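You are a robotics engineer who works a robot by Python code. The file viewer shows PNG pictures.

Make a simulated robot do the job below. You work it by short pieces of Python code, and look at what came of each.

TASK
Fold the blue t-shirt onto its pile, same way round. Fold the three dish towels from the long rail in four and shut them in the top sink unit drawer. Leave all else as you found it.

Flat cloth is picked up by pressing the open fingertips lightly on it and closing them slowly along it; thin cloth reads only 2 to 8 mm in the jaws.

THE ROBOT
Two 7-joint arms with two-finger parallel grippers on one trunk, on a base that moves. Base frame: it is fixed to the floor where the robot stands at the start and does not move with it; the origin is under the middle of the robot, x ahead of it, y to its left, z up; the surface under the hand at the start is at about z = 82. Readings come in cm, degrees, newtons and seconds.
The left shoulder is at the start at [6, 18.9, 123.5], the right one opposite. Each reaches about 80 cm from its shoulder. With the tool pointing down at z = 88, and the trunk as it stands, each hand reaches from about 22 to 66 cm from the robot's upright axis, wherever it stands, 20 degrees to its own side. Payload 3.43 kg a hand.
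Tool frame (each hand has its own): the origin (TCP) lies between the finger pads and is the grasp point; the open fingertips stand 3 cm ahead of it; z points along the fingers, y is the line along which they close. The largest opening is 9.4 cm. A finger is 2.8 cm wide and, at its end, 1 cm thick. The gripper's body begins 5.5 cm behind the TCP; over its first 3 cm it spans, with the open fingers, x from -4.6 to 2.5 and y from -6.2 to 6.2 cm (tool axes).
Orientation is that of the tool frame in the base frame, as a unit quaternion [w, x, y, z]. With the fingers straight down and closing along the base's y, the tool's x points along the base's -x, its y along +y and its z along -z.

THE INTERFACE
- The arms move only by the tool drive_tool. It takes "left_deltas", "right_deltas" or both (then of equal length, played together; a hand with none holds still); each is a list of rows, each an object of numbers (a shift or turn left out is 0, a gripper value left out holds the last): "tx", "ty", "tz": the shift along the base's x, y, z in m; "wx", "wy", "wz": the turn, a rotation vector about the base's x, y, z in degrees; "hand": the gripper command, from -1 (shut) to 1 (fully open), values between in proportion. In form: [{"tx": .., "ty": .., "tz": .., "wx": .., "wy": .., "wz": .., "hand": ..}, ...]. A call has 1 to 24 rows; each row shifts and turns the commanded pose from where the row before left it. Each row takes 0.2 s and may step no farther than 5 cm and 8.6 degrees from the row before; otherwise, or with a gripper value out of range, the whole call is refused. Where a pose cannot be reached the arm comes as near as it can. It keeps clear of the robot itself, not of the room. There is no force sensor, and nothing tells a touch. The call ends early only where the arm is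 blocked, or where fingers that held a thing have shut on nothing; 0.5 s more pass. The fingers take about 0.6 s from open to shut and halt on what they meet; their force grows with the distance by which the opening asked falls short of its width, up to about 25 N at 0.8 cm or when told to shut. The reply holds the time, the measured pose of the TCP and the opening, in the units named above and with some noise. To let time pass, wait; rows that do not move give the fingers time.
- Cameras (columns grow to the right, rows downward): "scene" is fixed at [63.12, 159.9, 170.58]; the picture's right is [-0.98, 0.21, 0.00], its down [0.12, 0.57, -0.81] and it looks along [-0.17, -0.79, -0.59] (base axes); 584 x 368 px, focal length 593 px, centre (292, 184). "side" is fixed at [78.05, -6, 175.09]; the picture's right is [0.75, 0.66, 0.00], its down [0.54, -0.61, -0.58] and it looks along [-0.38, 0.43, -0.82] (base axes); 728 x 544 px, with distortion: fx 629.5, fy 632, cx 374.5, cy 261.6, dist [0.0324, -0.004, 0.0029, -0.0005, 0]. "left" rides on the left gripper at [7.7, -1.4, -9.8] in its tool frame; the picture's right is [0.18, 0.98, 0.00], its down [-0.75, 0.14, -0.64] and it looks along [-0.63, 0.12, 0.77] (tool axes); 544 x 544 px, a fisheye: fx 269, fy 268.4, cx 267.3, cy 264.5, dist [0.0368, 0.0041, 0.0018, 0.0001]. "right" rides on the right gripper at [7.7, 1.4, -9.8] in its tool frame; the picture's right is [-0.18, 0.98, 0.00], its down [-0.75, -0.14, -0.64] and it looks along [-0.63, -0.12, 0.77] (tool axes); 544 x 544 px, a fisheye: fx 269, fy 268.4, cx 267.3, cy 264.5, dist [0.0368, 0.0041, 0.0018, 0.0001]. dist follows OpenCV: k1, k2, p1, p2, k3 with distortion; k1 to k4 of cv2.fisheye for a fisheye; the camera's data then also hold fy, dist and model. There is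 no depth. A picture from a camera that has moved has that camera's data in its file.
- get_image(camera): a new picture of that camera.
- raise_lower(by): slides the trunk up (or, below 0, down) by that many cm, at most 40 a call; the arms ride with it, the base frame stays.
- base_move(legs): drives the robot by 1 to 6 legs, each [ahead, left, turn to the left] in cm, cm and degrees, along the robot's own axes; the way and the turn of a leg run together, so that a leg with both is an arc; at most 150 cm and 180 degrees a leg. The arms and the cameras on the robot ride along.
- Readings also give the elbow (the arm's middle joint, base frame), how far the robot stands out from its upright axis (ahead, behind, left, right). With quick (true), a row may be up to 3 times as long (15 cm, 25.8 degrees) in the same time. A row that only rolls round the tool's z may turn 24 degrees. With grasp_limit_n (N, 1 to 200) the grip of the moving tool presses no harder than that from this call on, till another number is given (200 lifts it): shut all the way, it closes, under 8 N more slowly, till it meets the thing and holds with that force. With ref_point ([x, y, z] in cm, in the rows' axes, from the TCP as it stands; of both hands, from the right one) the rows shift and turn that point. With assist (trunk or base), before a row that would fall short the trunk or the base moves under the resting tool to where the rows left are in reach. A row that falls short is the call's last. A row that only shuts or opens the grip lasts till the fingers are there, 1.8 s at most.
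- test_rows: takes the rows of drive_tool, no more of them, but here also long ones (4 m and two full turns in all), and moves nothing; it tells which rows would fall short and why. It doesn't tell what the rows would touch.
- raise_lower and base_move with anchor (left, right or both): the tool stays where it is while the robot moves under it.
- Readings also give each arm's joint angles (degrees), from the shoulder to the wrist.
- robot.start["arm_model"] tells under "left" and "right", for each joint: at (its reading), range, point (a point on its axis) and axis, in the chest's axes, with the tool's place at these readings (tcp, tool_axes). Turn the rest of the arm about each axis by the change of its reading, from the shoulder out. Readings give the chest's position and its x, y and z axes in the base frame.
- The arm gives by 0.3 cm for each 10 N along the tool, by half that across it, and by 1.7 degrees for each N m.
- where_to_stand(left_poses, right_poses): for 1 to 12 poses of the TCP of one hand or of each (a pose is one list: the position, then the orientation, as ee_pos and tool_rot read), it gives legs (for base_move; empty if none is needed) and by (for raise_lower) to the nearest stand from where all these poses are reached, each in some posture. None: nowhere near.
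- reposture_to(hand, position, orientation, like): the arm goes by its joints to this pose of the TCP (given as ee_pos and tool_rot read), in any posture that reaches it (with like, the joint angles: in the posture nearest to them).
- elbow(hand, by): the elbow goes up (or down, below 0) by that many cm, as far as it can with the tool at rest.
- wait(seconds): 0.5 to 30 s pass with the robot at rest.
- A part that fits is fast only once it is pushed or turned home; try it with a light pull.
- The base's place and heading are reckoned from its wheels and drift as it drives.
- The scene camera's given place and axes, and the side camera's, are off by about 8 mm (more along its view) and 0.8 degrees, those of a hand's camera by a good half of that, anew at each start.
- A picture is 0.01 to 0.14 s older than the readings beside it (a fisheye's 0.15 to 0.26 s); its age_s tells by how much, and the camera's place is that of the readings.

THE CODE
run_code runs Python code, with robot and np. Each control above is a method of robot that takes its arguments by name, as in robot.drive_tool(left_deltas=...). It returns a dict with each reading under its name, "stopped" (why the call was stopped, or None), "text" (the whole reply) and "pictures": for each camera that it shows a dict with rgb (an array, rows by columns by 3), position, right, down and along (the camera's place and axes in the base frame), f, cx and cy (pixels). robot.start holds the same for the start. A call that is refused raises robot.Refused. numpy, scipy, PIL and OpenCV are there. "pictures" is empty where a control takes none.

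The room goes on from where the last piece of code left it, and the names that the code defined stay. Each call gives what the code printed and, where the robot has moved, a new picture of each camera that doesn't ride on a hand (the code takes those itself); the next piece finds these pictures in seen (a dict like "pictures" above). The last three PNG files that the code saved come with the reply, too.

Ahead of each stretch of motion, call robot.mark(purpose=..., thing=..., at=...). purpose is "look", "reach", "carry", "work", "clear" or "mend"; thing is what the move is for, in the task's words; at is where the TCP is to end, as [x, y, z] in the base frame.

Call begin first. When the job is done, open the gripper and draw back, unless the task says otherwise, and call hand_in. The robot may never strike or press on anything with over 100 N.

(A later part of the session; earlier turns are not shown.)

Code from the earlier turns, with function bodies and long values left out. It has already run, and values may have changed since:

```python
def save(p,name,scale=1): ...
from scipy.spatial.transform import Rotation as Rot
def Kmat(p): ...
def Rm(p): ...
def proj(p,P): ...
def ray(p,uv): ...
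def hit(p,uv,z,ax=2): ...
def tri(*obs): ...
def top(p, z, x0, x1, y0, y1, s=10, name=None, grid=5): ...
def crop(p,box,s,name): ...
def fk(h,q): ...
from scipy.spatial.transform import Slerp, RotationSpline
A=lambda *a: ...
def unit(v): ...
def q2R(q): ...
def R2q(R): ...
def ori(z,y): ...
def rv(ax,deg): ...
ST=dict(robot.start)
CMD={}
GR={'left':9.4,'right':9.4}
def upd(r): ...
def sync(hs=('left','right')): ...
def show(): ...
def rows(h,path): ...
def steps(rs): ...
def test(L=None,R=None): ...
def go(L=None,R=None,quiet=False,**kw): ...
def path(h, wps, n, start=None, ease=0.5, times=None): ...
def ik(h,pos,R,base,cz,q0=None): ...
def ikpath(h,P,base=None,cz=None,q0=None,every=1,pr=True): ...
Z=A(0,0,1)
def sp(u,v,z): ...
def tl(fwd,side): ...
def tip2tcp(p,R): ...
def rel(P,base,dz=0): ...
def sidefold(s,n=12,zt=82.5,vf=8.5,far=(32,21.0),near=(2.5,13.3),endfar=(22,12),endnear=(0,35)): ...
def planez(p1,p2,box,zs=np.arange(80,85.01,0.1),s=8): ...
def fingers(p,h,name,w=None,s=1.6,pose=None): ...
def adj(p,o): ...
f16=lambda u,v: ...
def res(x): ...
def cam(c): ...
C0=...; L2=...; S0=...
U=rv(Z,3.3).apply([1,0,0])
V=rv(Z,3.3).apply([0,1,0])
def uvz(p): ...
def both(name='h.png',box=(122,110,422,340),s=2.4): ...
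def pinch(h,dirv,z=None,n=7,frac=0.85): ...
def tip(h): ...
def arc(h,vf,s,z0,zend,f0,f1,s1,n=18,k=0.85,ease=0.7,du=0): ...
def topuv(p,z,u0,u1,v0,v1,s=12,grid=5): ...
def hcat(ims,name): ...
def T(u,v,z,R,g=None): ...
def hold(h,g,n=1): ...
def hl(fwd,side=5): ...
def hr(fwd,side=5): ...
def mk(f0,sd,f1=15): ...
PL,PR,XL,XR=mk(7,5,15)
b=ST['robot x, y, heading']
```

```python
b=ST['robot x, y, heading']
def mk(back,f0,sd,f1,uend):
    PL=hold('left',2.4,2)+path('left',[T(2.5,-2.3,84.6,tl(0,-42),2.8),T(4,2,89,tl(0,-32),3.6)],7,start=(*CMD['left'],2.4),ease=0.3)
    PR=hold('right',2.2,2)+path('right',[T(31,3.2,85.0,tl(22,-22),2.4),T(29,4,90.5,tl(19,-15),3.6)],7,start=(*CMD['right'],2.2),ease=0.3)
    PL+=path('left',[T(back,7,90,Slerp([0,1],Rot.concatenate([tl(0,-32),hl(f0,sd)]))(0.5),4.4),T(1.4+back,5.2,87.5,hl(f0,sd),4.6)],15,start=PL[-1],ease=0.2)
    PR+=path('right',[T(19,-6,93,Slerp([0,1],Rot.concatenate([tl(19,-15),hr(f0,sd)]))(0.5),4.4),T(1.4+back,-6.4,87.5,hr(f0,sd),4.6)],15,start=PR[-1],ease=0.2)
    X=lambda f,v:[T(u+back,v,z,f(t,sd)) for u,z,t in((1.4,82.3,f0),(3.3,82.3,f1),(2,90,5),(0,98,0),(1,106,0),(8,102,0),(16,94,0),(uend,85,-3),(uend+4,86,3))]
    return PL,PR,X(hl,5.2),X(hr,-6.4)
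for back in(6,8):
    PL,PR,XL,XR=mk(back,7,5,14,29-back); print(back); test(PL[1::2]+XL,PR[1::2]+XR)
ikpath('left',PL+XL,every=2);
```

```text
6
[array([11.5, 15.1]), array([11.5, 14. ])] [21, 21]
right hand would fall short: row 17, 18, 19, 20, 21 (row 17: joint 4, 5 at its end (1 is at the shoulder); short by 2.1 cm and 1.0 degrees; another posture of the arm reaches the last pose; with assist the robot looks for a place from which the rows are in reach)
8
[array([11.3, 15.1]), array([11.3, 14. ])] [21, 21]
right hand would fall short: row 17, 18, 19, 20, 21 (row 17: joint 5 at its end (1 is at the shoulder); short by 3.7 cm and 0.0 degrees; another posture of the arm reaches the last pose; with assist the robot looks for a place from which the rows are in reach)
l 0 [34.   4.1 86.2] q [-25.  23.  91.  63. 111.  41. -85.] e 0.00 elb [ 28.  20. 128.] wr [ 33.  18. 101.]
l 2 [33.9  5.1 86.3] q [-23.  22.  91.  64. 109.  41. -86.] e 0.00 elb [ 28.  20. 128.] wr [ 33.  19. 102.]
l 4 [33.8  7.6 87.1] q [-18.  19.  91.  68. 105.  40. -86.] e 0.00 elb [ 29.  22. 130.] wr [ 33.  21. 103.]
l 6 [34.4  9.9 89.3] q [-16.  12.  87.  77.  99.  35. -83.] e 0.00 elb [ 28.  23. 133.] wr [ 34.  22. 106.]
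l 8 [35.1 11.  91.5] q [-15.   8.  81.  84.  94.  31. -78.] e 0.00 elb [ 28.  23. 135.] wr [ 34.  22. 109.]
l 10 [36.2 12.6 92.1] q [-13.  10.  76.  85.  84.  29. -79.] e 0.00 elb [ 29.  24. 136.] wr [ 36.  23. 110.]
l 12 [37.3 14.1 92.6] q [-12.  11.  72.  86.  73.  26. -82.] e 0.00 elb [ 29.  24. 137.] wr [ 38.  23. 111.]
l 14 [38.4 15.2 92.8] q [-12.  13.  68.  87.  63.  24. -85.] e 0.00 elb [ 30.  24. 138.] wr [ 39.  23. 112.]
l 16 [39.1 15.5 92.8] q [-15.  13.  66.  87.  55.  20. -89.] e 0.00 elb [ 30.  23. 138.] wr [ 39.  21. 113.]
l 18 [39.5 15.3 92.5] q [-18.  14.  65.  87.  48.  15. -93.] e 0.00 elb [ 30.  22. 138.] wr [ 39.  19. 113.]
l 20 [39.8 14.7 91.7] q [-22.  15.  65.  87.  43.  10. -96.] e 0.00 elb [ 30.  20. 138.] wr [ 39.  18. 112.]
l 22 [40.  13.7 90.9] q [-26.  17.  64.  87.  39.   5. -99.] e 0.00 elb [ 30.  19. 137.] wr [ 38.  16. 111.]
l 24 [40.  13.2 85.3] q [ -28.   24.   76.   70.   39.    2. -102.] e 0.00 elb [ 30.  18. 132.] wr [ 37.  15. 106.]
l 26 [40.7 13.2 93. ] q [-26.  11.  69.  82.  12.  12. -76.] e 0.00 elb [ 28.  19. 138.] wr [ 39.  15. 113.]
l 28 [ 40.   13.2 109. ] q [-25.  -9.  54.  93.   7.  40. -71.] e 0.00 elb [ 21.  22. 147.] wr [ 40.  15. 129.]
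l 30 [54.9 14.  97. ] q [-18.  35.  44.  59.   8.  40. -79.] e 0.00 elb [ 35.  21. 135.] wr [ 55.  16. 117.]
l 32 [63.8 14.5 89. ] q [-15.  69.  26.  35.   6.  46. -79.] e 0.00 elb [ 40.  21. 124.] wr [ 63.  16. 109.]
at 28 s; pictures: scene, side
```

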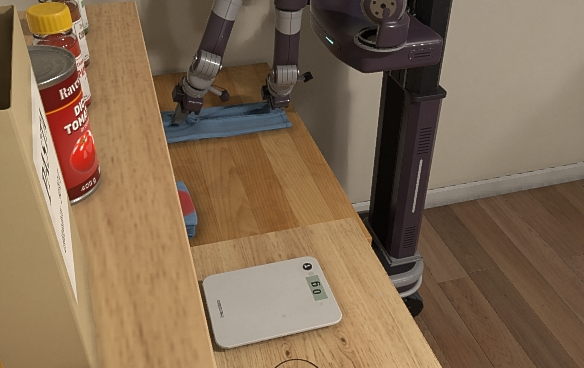

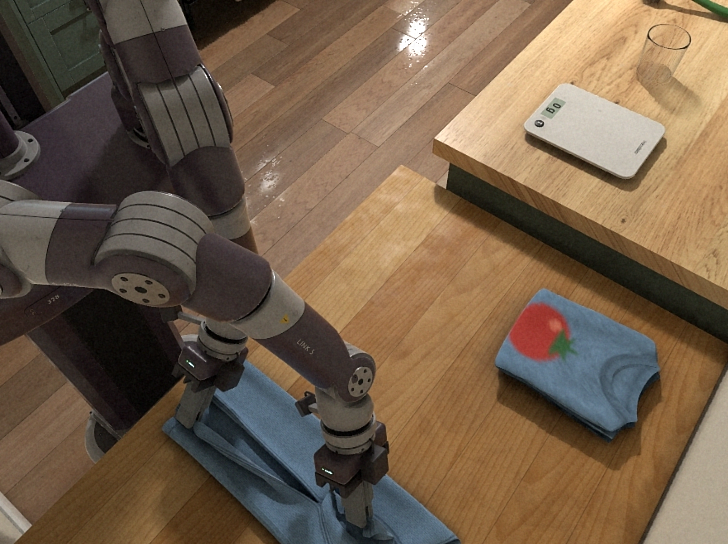

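```python
def mid(a,b,t=0.5): return Slerp([0,1],Rot.concatenate([a,b]))(t)
def mk(back,f0,sd,f1,uend):
    PL=hold('left',2.4,2)+path('left',[T(2.5,-2.3,84.6,tl(0,-42),2.8),T(4,2,89,tl(0,-30),3.6)],7,start=(*CMD['left'],2.4),ease=0.3)
    PR=hold('right',2.2,2)+path('right',[T(31,3.2,85.0,tl(22,-22),2.4),T(30,3,90.5,tl(10,-8),3.6)],7,start=(*CMD['right'],2.2),ease=0.3)
    PL+=path('left',[T(back,7,90,mid(tl(0,-25),hl(0,sd)),4.4),T(1.4+back,5.2,87.5,hl(f0,sd),4.6)],15,start=PL[-1],ease=0.2)
    PR+=path('right',[T(22,-5,93,mid(tl(0,6),hr(0,sd),0.4),4.4),T(1.4+back,-6.4,87.5,hr(f0,sd),4.6)],15,start=PR[-1],ease=0.2)
    X=lambda f,v:[T(u+back,v,z,f(t,sd)) for u,z,t in((1.4,82.3,f0),(3.3,82.3,f1),(2,90,5),(0,98,0),(1,106,0),(8,102,0),(16,94,0),(uend,85,-3),(uend+4,86,3))]
    return PL,PR,X(hl,5.2),X(hr,-6.4)
for back,f0,f1 in((7,6,12),(7,4,8),(9,6,12)):
    PL,PR,XL,XR=mk(back,f0,4,f1,29-back); print(back); test(PL[1::2]+XL,PR[1::2]+XR)
PL,PR,XL,XR=mk(7,6,4,12,22); test(PL,PR)
ikpath('right',PR+XR,every=2);
```

```text
7
[array([11.3, 15. ]), array([11.3, 14.8])] [21, 21]
every row is in reach
7
[array([11.3, 14.9]), array([11.3, 14.8])] [21, 21]
every row is in reach
9
[array([11.3, 15. ]), array([11.3, 14.8])] [21, 21]
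every row is in reach
[array([1.6, 7.6]), array([2. , 7.5])] [24, 24]
every row is in reach
r 0 [61.1  9.7 87.4] q [-30.  80.  -5.  74. -57.  36.  76.] e 0.00 elb [ 39.   7. 127.] wr [ 53.  16. 105.]
r 2 [61.  11.7 87.4] q [-32.  82.  -7.  71. -53.  38.  73.] e 0.00 elb [ 39.   8. 126.] wr [ 53.  18. 105.]
r 4 [60.8 13.1 88.1] q [-32.  82.  -8.  70. -45.  38.  66.] e 0.00 elb [ 39.   8. 126.] wr [ 54.  19. 106.]
r 6 [60.6 12.9 90.7] q [-29.  77.  -9.  73. -31.  36.  53.] e 0.00 elb [ 39.   6. 129.] wr [ 55.  17. 110.]
r 8 [60.5 12.3 93.4] q [-27.  73. -10.  76. -20.  37.  42.] e 0.00 elb [ 39.   5. 132.] wr [ 57.  15. 113.]
r 10 [58.9  9.1 94.6] q [-22.  66.  -8.  87. -14.  30.  24.] e 0.00 elb [ 39.   2. 135.] wr [ 56.  10. 115.]
r 12 [56.9  5.9 95.5] q [-18.  60.  -6.  95.  -3.  26.  -0.] e 0.00 elb [ 39.  -0. 137.] wr [ 55.   6. 116.]
r 14 [54.2  3.5 96. ] q [-13.  56.  -5. 101.  10.  26. -28.] e 0.00 elb [ 39.  -3. 139.] wr [ 54.   2. 116.]
r 16 [51.   2.4 95.7] q [-13.  52.  -2. 109.  12.  19. -46.] e 0.00 elb [ 39.  -3. 140.] wr [ 51.   1. 116.]
r 18 [47.6  1.7 94.7] q [-15.  48.   4. 116.  18.  10. -65.] e 0.00 elb [ 38.  -3. 141.] wr [ 47.   0. 115.]
r 20 [44.2  1.3 93.2] q [-16.  33.  33. 106.  33.   4. -91.] e 0.00 elb [ 36.  -3. 140.] wr [ 43.  -0. 114.]
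r 22 [41.2  1.1 91.4] q [ -18.   17.   61.   93.   36.    3. -103.] e 0.00 elb [ 32.  -3. 138.] wr [ 39.  -0. 112.]
r 24 [39.8  1.1 85.3] q [ -19.   16.   85.   69.   38.    3. -109.] e 0.00 elb [ 31.  -3. 132.] wr [ 38.  -0. 106.]
r 26 [40.4  1.1 93. ] q [-18.  -1.  83.  79.  10.  13. -81.] e 0.00 elb [ 28.  -5. 138.] wr [ 39.  -0. 113.]
r 28 [ 39.7   1.1 109. ] q [-18. -17.  60.  97.   6.  40. -76.] e 0.00 elb [ 21.  -8. 148.] wr [ 40.  -0. 129.]
r 30 [54.6  1.9 97. ] q [-11.  29.  51.  61.   6.  38. -83.] e 0.00 elb [ 36.  -5. 136.] wr [ 55.   1. 117.]
r 32 [64.5  2.5 89. ] q [ -9.  64.  32.  36.   5.  44. -83.] e 0.00 elb [ 42.  -4. 125.] wr [ 63.   1. 109.]
at 28 s; pictures: scene, side
```

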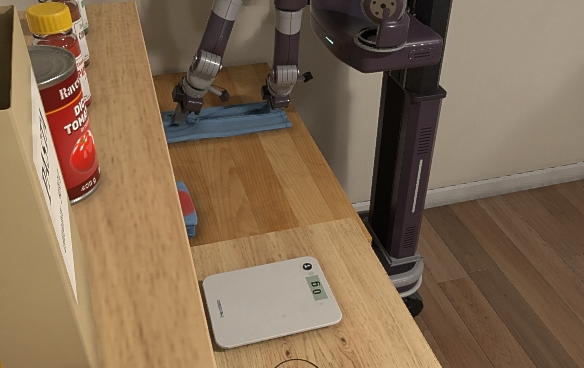

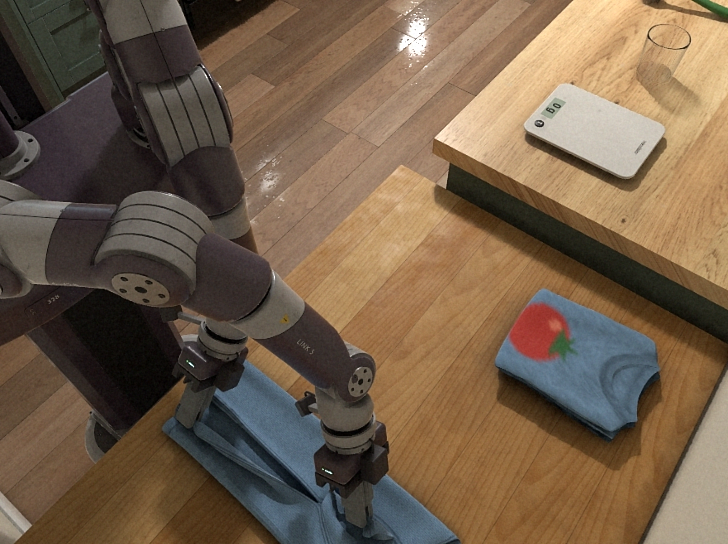

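```python
robot.mark(purpose='reach',thing='blue t-shirt',at=sp(1.4,5.2,90.5).tolist())
go(PL,PR)
def base(legs,**kw):
    b0=A(ST['robot x, y, heading']); r=upd(robot.base_move(legs=legs,**kw)); sync()
    if r['stopped']: print('STOPPED',r['text'])
    show(); return r
base([[-7,0,0]])
L7,R7=both(box=(50,30,490,370),s=1.7); S2=cam('side'); C2=cam('scene')
hcat([topuv(p,82.6,-8,50,-18,16,12) for p in (S2,L7,R7,C2)],'a.png')
```

```text
left [39.01 12.96 90.49] err [-0.05 -0.11  0.01] 0.3° z [ 0.11 -0.06 -0.99] y [0.99 0.06 0.1 ] w 4.56 q [-29.4, 21.0, 59.5, 91.4, 43.0, 1.1, -104.2]
right [39.74  1.05 90.59] err [-0.01 -0.02  0.11] 0.2° z [ 0.1   0.07 -0.99] y [-0.99 -0.06 -0.11] w 4.45 q [-18.9, 10.5, 72.9, 87.7, 42.2, 2.5, -112.6]
base [5.74, 7.57, 3.8] chest z 123.17 t 33.7 stopped None
left [32.1  12.5  90.46] err [0. 0. 0.] 0.0° z [ 0.11 -0.06 -0.99] y [0.99 0.06 0.1 ] w 4.56 q [-29.4, 21.1, 59.4, 91.4, 43.0, 1.1, -104.2]
right [32.84  0.58 90.55] err [0. 0. 0.] 0.0° z [ 0.1   0.07 -0.99] y [-0.99 -0.05 -0.1 ] w 4.45 q [-18.9, 10.7, 72.8, 87.7, 42.2, 2.5, -112.6]
base [-1.26, 7.11, 3.8] chest z 123.17 t 35.4 stopped None
at 35 s; pictures: scene, side, h.png, a.png
```

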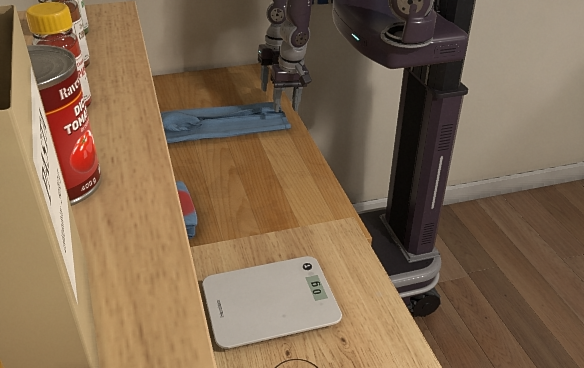

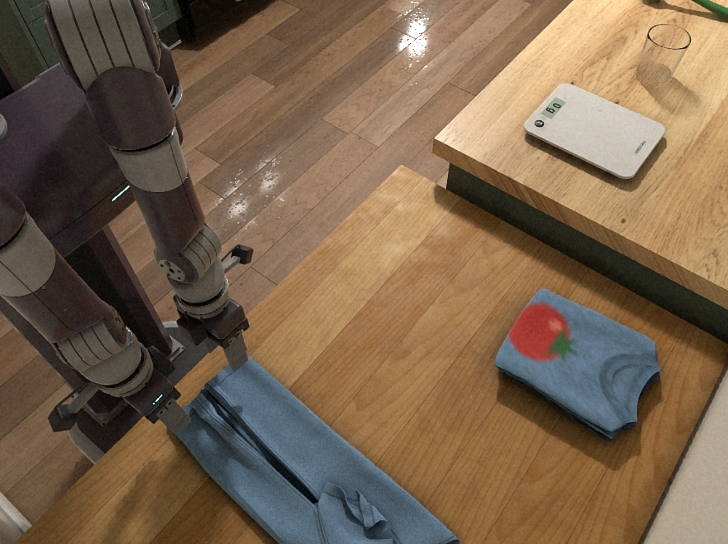

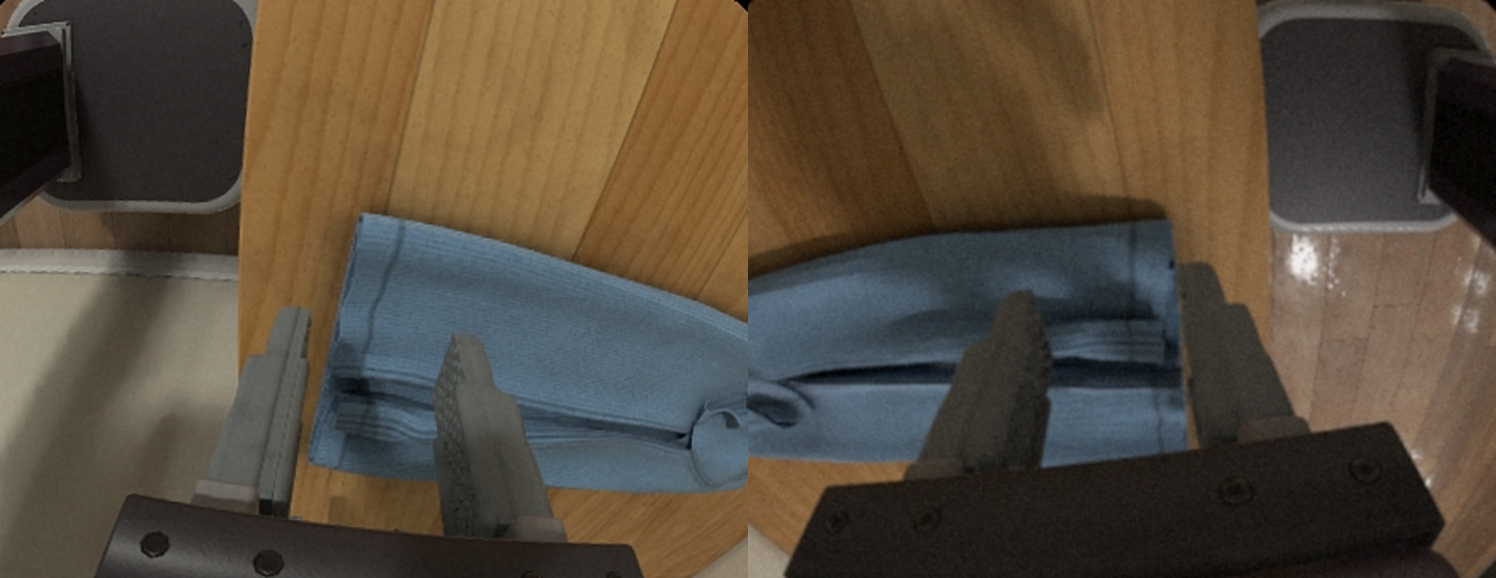

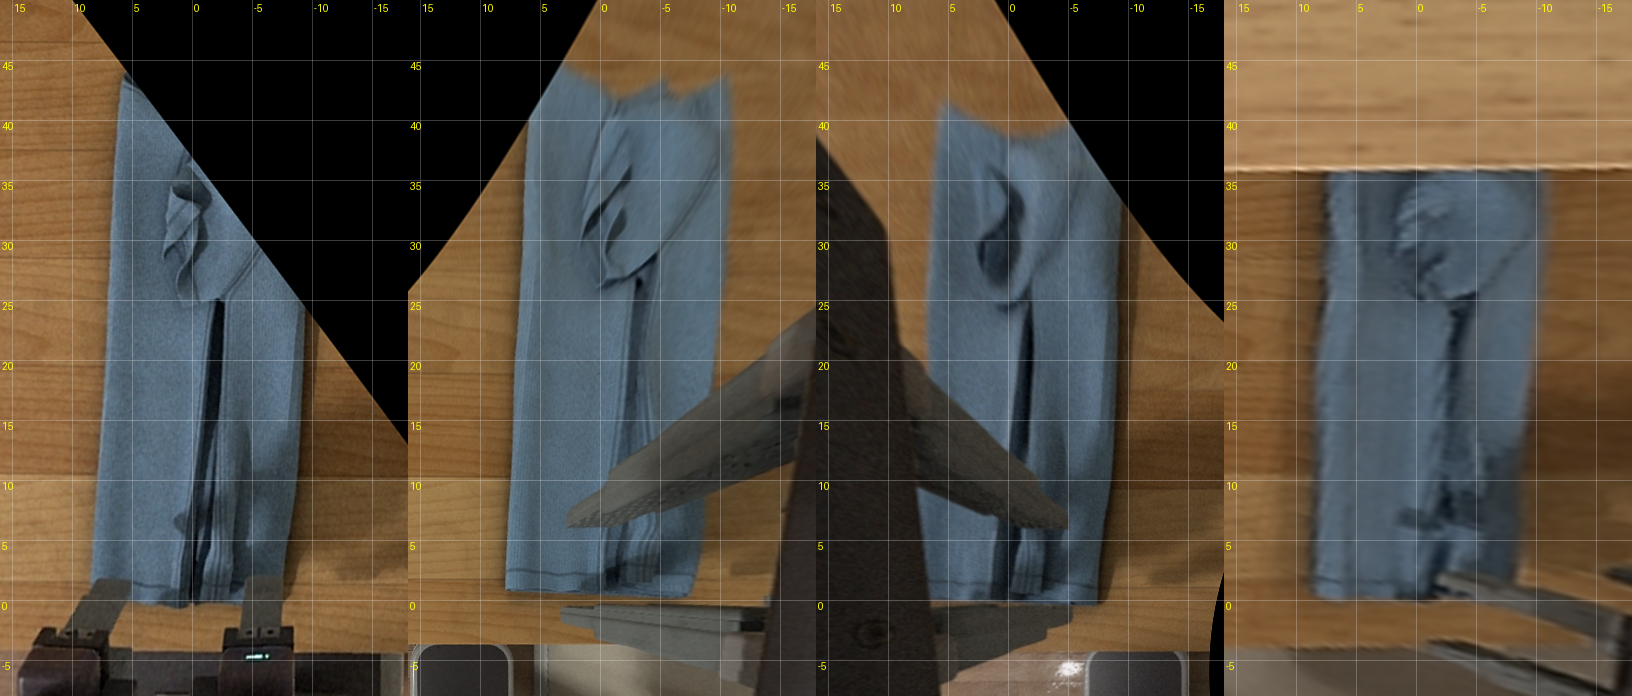

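```python
PL=path('left',[T(2.4,5.8,82.55,hl(6,4),5.0)],7,ease=0.9); PR=path('right',[T(1.7,-5.4,82.15,hr(6,4),5.0)],7,ease=0.9)
robot.mark(purpose='reach',thing='blue t-shirt',at=PL[-1][0].tolist())
test(PL,PR); go(PL,PR); L8,R8=both()
```

```text
[array([1.4, 0.1]), array([1.5, 0.1])] [7, 7]
every row is in reach
left [33.   13.32 85.59] err [-0.04  0.    0.06] 0.3° z [ 0.11 -0.06 -0.99] y [0.99 0.06 0.1 ] w 4.83 q [-27.2, 25.9, 70.5, 75.3, 41.8, 1.5, -105.2]
right [33.05  1.68 85.22] err [0.04 0.   0.09] 0.3° z [ 0.1   0.07 -0.99] y [-0.99 -0.05 -0.1 ] w 4.93 q [-20.9, 18.7, 81.9, 71.0, 43.1, 2.0, -111.6]
base [-1.25, 7.11, 3.8] chest z 123.17 t 37.2 stopped None
at 37 s; pictures: scene, side, h.png
```

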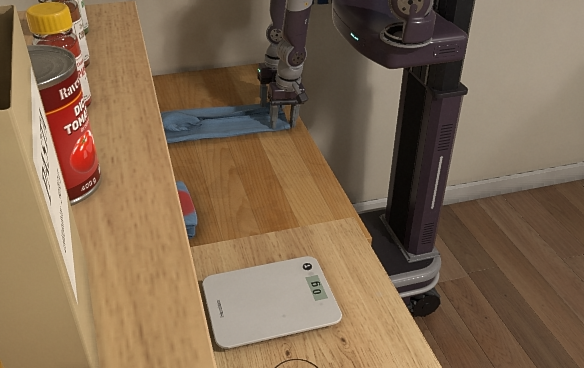

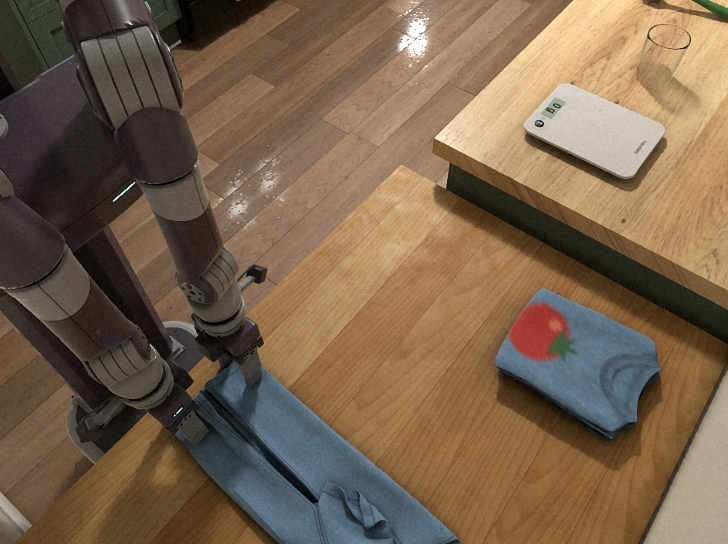

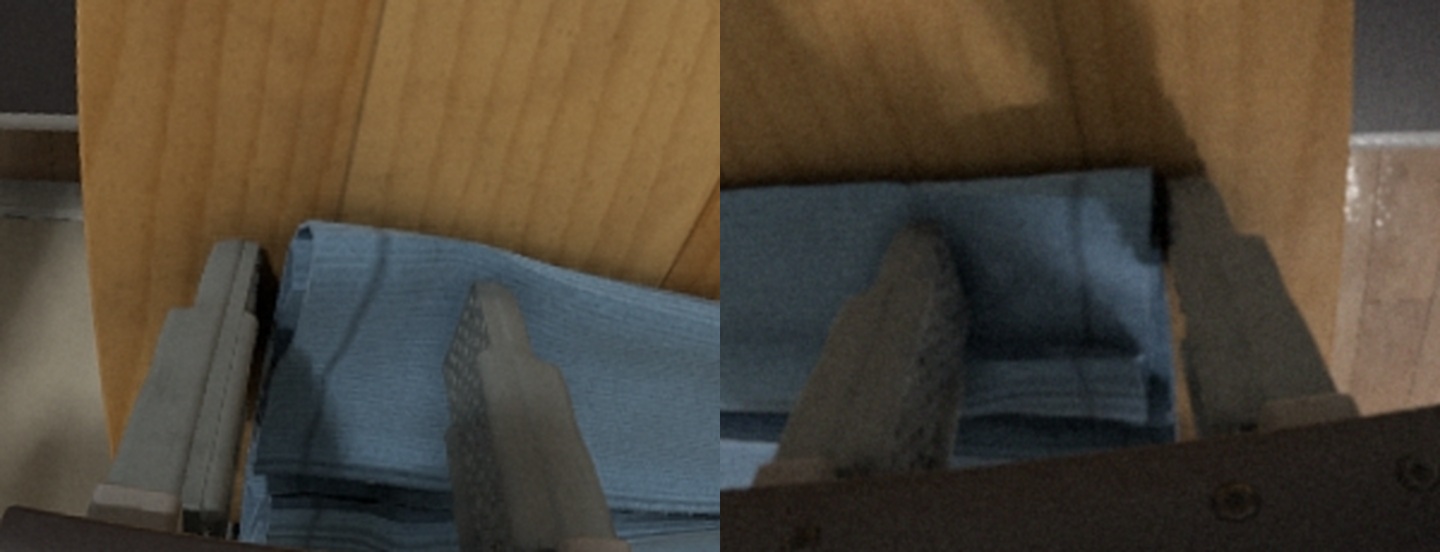

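```python
def scoop(h,dirv,orif,t0,t1,z0,z1,n=7,frac=1.0,wend=0.8):
    u,v,_=uvz(tip(h)); w0=GR[h]; c=sp(u,v,0); out=[(tip2tcp(c+z0*Z,orif(t0)),orif(t0),None)]
    ws=list(np.linspace(w0,max(1.4,wend+0.4),n+1)[1:])+[0,0,0]
    for w in ws:
        k=(w0-max(w,wend))/(w0-wend); R=orif(t0+(t1-t0)*k)
        out.append((tip2tcp(c+unit(dirv)*frac*(w0-max(w,wend))/2+Z*(z0+(z1-z0)*k),R),R,w))
    return out
PL=scoop('left',U,lambda t:hl(t,4),6,11,82.25,82.2); PR=scoop('right',U,lambda t:hr(t,4),6,11,81.85,81.8)
robot.mark(purpose='work',thing='blue t-shirt',at=PL[-1][0].tolist())
test(PL,PR); go(PL,PR); L8,R8=both(); S2=cam('side')
print(uvz(tip('left')),uvz(tip('right')))
hcat([topuv(p,82.6,-8,50,-18,16,12) for p in (S2,L8,R8)],'a.png')
```

```text
[array([0.3, 0.7]), array([0.3, 0.7])] [11, 11]
every row is in reach
left [34.65 13.44 85.51] err [-0.23  0.01  0.37] 0.1° z [ 0.2  -0.06 -0.98] y [0.98 0.06 0.19] w 0.78 q [-27.2, 24.6, 74.8, 70.6, 41.1, -2.2, -104.9]
right [34.57  1.75 85.06] err [-0.28 -0.04  0.32] 0.3° z [ 0.18  0.08 -0.98] y [-0.98 -0.05 -0.19] w 0.65 q [-20.6, 15.2, 90.3, 62.9, 43.0, -0.1, -111.9]
base [-1.24, 7.11, 3.8] chest z 123.16 t 39.6 stopped None
[ 4.5  5.8 82.2] [ 3.8 -5.4 81.8]
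at 40 s; pictures: scene, side, h.png, a.png
```

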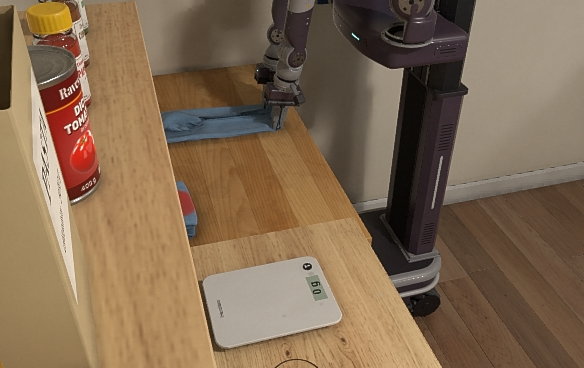

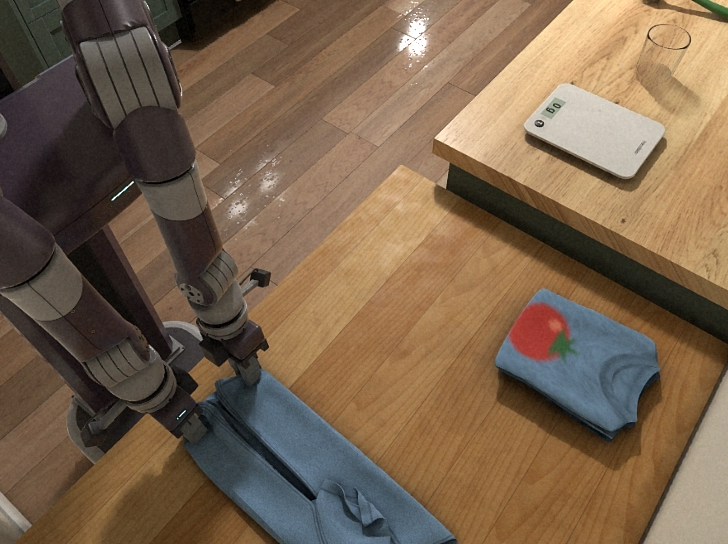

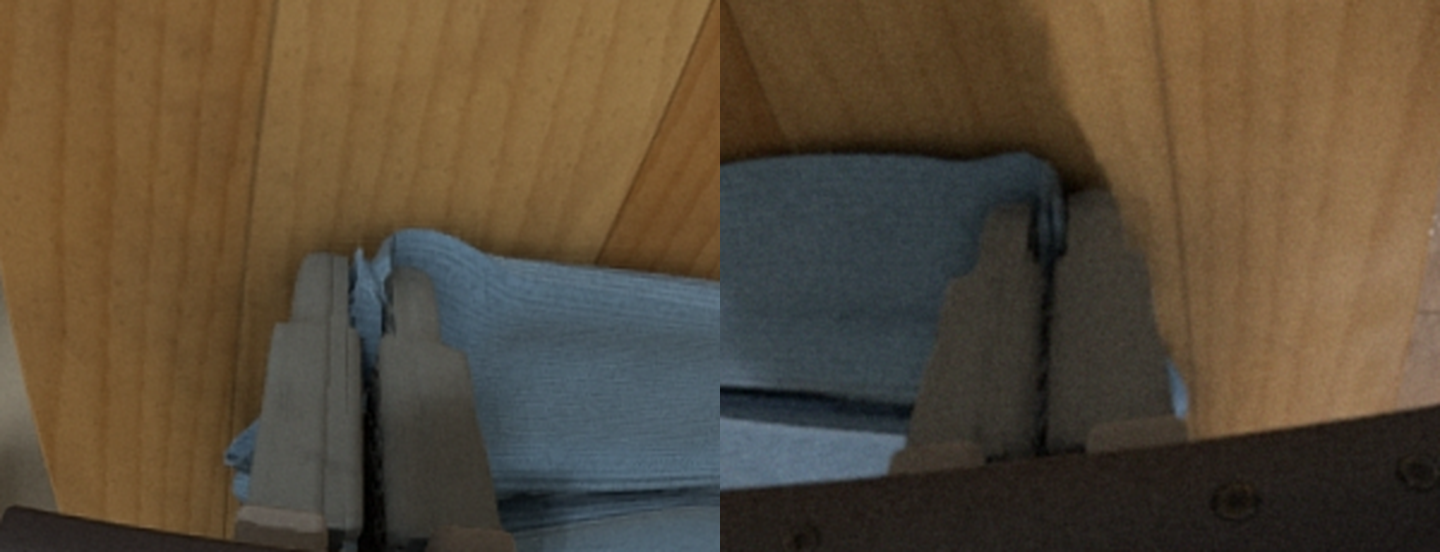

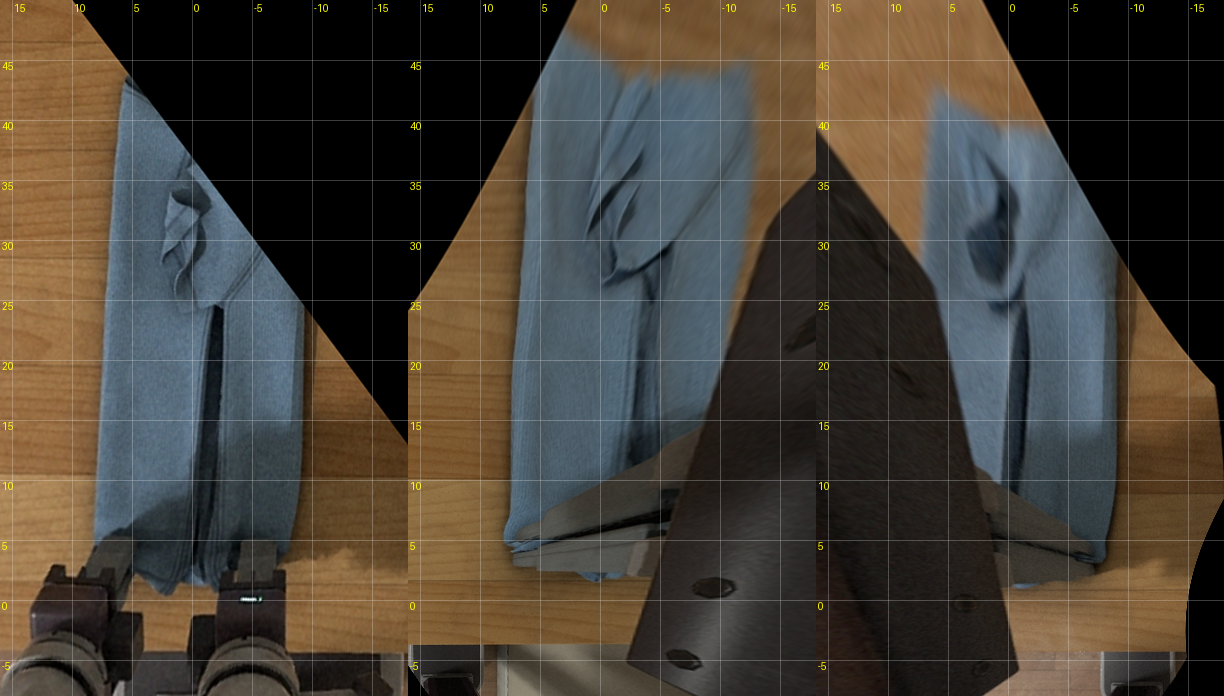

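```python
def two(lst,du=0.6,dz=0.4,sd=4):
    return [T(u+du,5.8+dv,z+dz,hl(t,sd)) for u,dv,z,t in lst],[T(u,-5.4+dv,z,hr(t,sd)) for u,dv,z,t in lst]
WL,WR=two([(2.5,0,88,6),(0,-0.2,95,2),(-1,-0.5,101,0)])
PL=path('left',WL,14,ease=0.7); PR=path('right',WR,14,ease=0.7)
robot.mark(purpose='work',thing='blue t-shirt',at=PL[-1][0].tolist())
test(PL,PR); go(PL,PR); L8,R8=both(box=(50,30,490,370),s=1.7); S2=cam('side'); C2=cam('scene')
hcat([topuv(p,82.6,-8,50,-18,16,12) for p in (S2,L8,R8,C2)],'a.png')
```

```text
[array([2.4, 1.5]), array([2.4, 1.5])] [14, 14]
every row is in reach
left [ 30.6   12.68 104.38] err [ 0.02  0.   -0.01] 0.3° z [ 0.   -0.07 -1.  ] y [ 1.    0.06 -0.  ] w 0.75 q [-28.3, 24.0, 8.8, 129.2, 13.0, 16.7, -74.7]
right [ 30.7    1.03 104.03] err [ 0.05 -0.01  0.04] 0.1° z [-0.    0.07 -1.  ] y [-1.   -0.06  0.  ] w 0.61 q [-20.1, 19.0, 14.5, 132.1, 15.7, 13.4, -84.6]
base [-1.25, 7.11, 3.8] chest z 123.52 t 43.5 stopped None
at 44 s; pictures: scene, side, h.png, a.png
```

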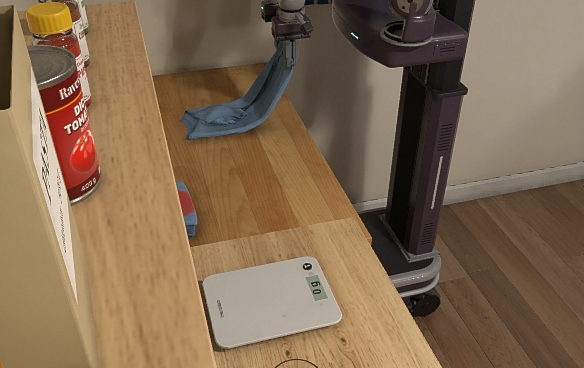

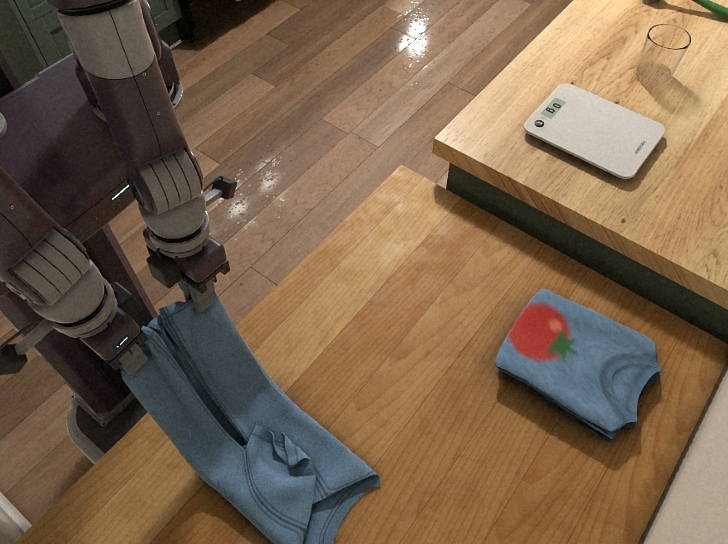

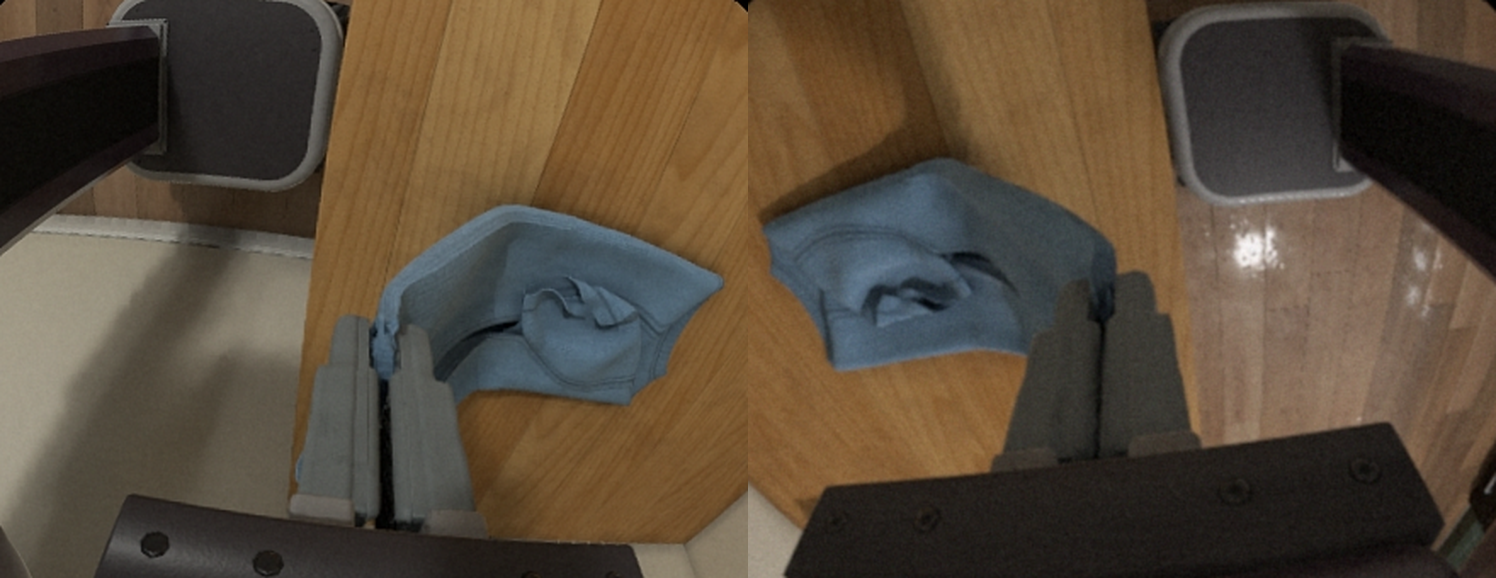

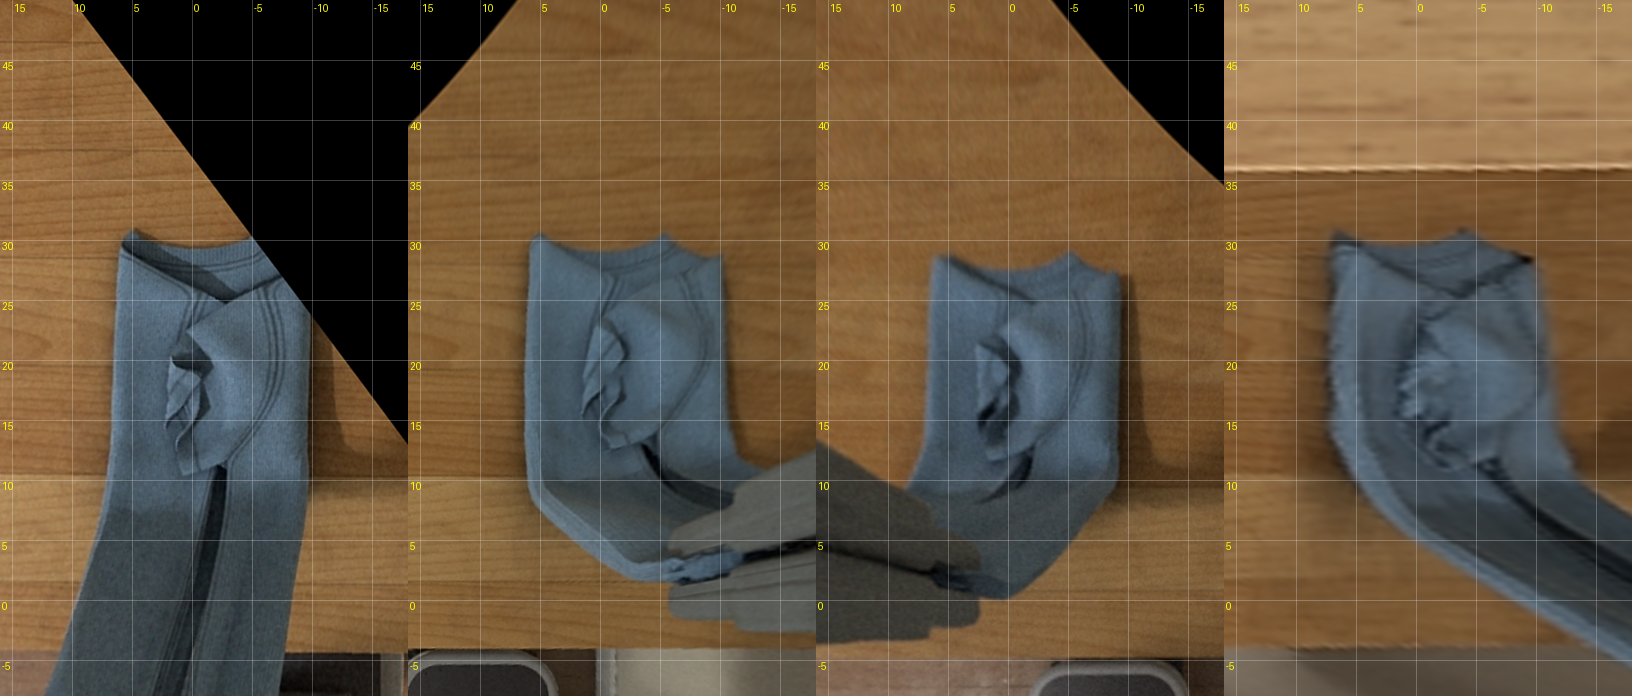

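```python
WL,WR=two([(3,-0.9,98.8,0),(9,-1.3,98.5,-2),(16,-1.6,96,-5),(21.5,-1.9,91,-6),(24,-1.9,85.6,-6)])
PL=path('left',WL,18,ease=0.7); PR=path('right',WR,18,ease=0.7)
EL,ER=two([(28,-1.9,85.3,2),(28.5,-1.9,91,8)])
test(PL+EL,PR+ER)
```

```text
[array([5.7, 8. ]), array([5.7, 8. ])] [20, 20]
left hand would fall short: row 16, 17, 18 (row 16: joint 6 at its end (1 is at the shoulder); short by 0.4 cm and 0.0 degrees; another posture of the arm reaches the last pose; with assist the robot looks for a place from which the rows are in reach)
at 44 s; pictures: scene, side
```

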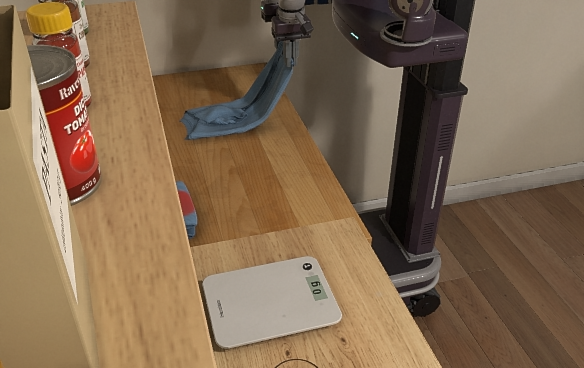

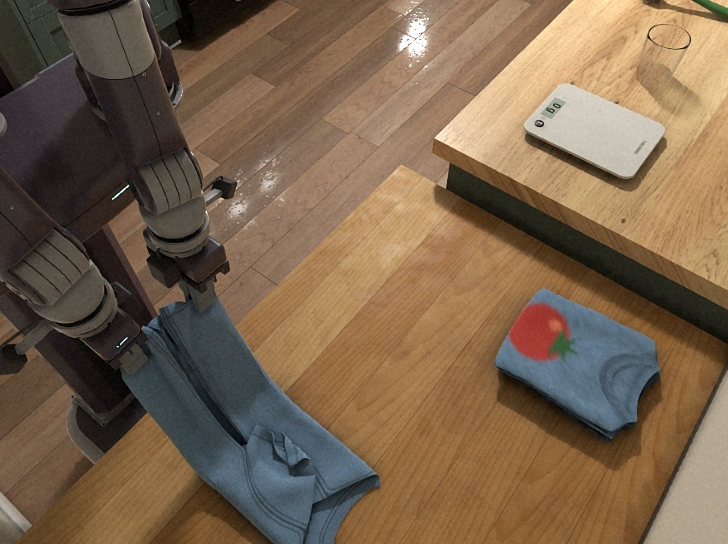

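```python
WL,WR=two([(3,-0.9,98.8,0),(9,-1.3,98.5,-1),(16,-1.6,96,-2),(21.5,-1.9,91,-2.5),(24,-1.9,85.6,-2.5)])
PL=path('left',WL,18,ease=0.7); PR=path('right',WR,18,ease=0.7)
test(PL+EL,PR+ER)
robot.mark(purpose='work',thing='blue t-shirt',at=PL[-1][0].tolist())
go(PL,PR); L8,R8=both(box=(50,30,490,370),s=1.7); S2=cam('side'); C2=cam('scene')
hcat([topuv(p,83.5,-2,40,-18,16,12) for p in (S2,L8,R8,C2)],'a.png')
```

```text
[array([5.7, 6. ]), array([5.7, 6. ])] [20, 20]
every row is in reach
left [55.81 12.69 88.96] err [ 0.06 -0.04 -0.03] 0.2° z [-0.04 -0.07 -1.  ] y [ 1.    0.06 -0.04] w 0.78 q [-17.0, 82.6, -4.2, 54.4, 5.8, 48.3, -77.5]
right [55.84  1.04 88.6 ] err [ 0.02 -0.05  0.01] 0.2° z [-0.05  0.07 -1.  ] y [-1.   -0.06  0.04] w 0.61 q [-8.3, 75.5, 1.8, 62.8, 6.6, 41.9, -86.2]
base [-1.25, 7.11, 3.8] chest z 123.56 t 48.1 stopped None
at 48 s; pictures: scene, side, h.png, a.png
```

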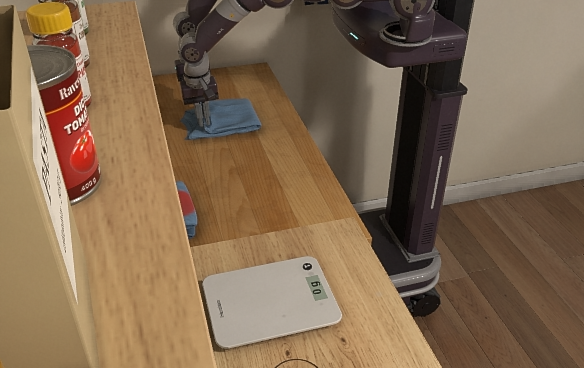

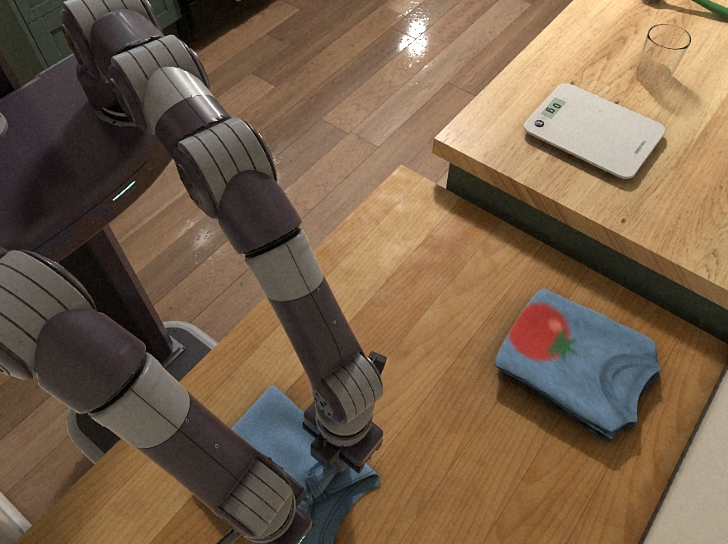

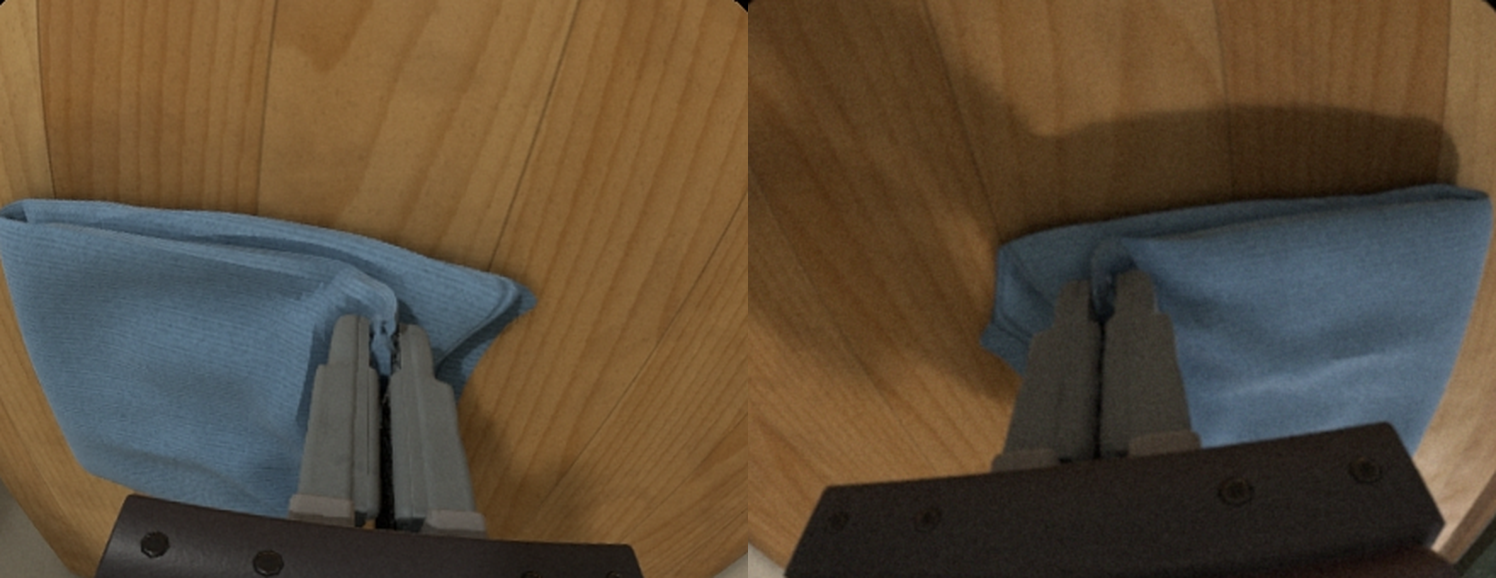

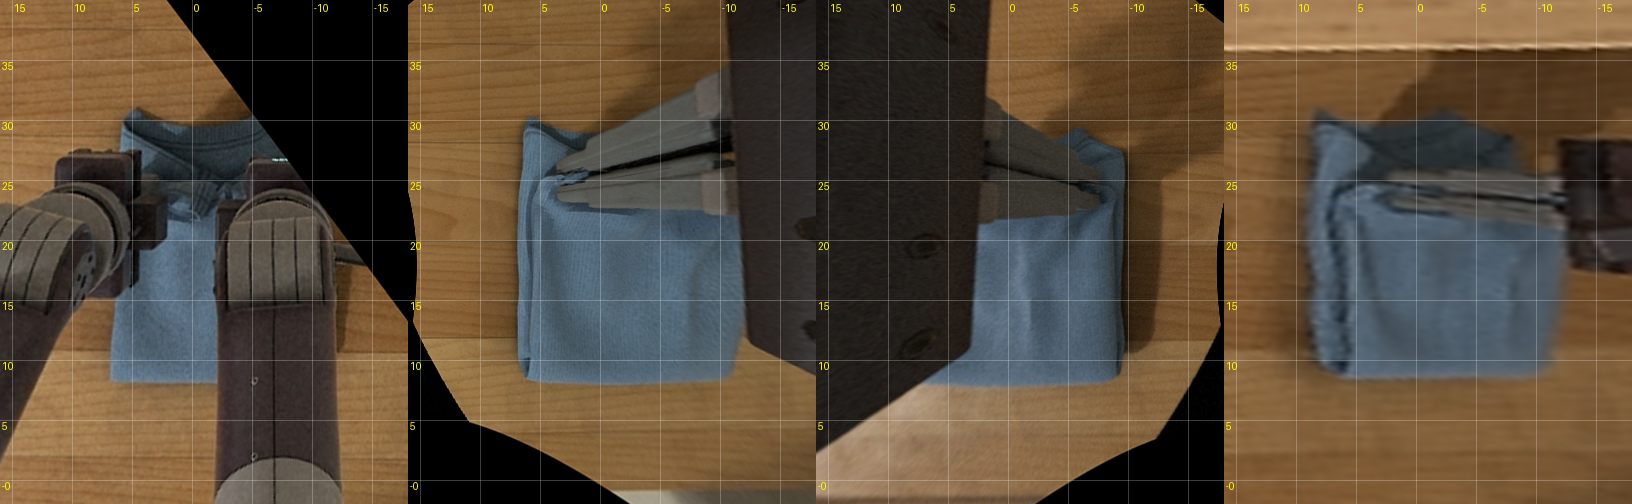

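```python
print('shelf',[hit(C0,[(135,3),(215,368),(22,8)],z).round(0).tolist() for z in (140,150,155)])
print('pile',hit(S0,[(470+128/5,260+520/5),(470+368/5,260+145/5),(470+700/5,260+855/5),(470+925/5,260+410/5),(470+835/5,260+805/5),(470+950/5,260+548/5)],86.5).round(1).tolist())
print(tri((S0,(470+368/5,260+145/5)),(L2,f16(808,455))),tri((S0,(470+128/5,260+520/5)),(L2,f16(570,420))))
RL,RR=two([(27.3,-1.9,85.2,2),(27.5,-1.9,90,6)])
PL=hold('left',2.4,2)+path('left',[(RL[0][0],RL[0][1],2.6),(RL[1][0],RL[1][1],3.6)],7,start=(*CMD['left'],2.4),ease=0.3)
PR=hold('right',2.4,2)+path('right',[(RR[0][0],RR[0][1],2.6),(RR[1][0],RR[1][1],3.6)],7,start=(*CMD['right'],2.4),ease=0.3)
PL+=path('left',[T(19,2,93,hl(10,2),5),T(10,-1.4,87.5,hl(13,0),5.8)],12,start=PL[-1],ease=0.3)
PR+=path('right',[T(21,-15,94,hr(4,6),4.5),T(14,-21,95,hr(0,8),5)],12,start=PR[-1],ease=0.3)
XL=[T(10,-1.4,83,hl(13,0)),T(11,-1.4,83,hl(22,0)),T(12,-1.4,83.1,hl(36,0)),T(14,-1.4,90,hl(28,0)),T(18,-1.4,99,hl(15,0)),T(20,0,106,hl(5,0))]
test(PL[2::2]+XL,PR[2::2]+[PR[-1]]*len(XL))
ikpath('left',PL[-1:]+XL);
```

```text
shelf [[[67.0, 69.0, 140.0], [63.0, 137.0, 140.0], [83.0, 68.0, 140.0]], [[66.0, 99.0, 150.0], [63.0, 145.0, 150.0], [77.0, 98.0, 150.0]], [[65.0, 114.0, 155.0], [63.0, 149.0, 155.0], [73.0, 113.0, 155.0]]]
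pile [[64.4, 38.6, 86.5], [62.8, 55.2, 86.5], [82.8, 40.5, 86.5], [81.2, 58.0, 86.5], [85.0, 44.4, 86.5], [83.9, 54.1, 86.5]]
(array([62.43, 56.14, 85.22]), [0.12, 0.12]) (array([64.18, 39.2 , 85.07]), [0.08, 0.08])
[array([10.3, 14. ]), array([4.1, 3.4])] [16, 16]
every row is in reach
l 0 [40.7  6.3 90.4] q [-35.  33.  55.  69. -31.  14. -26.] e 0.00 elb [ 24.  13. 134.] wr [ 36.   6. 110.]
l 1 [40.7  6.3 85.9] q [-35.  41.  58.  60. -35.  13. -21.] e 0.00 elb [ 25.  13. 130.] wr [ 36.   6. 106.]
l 2 [41.2  6.4 85.8] q [-38.  31.  84.  38. -55.  16.  -1.] e 0.00 elb [ 21.  14. 127.] wr [ 34.   6. 105.]
l 3 [41.6  6.4 85.5] q [ -42.   31.   94.   31. -101.   23.   47.] e 0.00 elb [ 18.  14. 125.] wr [ 30.   6. 102.]
l 4 [44.   6.5 92.6] q [-37.  25.  68.  62. -83.  16.  26.] e 0.00 elb [ 22.  14. 134.] wr [ 34.   6. 111.]
l 5 [ 48.6   6.8 101.9] q [-30.  27.  46.  63. -14.  31. -49.] e 0.00 elb [ 24.  16. 139.] wr [ 43.   6. 122.]
l 6 [ 51.    8.3 109. ] q [-25.  33.  32.  57.  -2.  54. -64.] e 0.00 elb [ 26.  17. 141.] wr [ 49.   8. 129.]
at 48 s; pictures: scene, side
```

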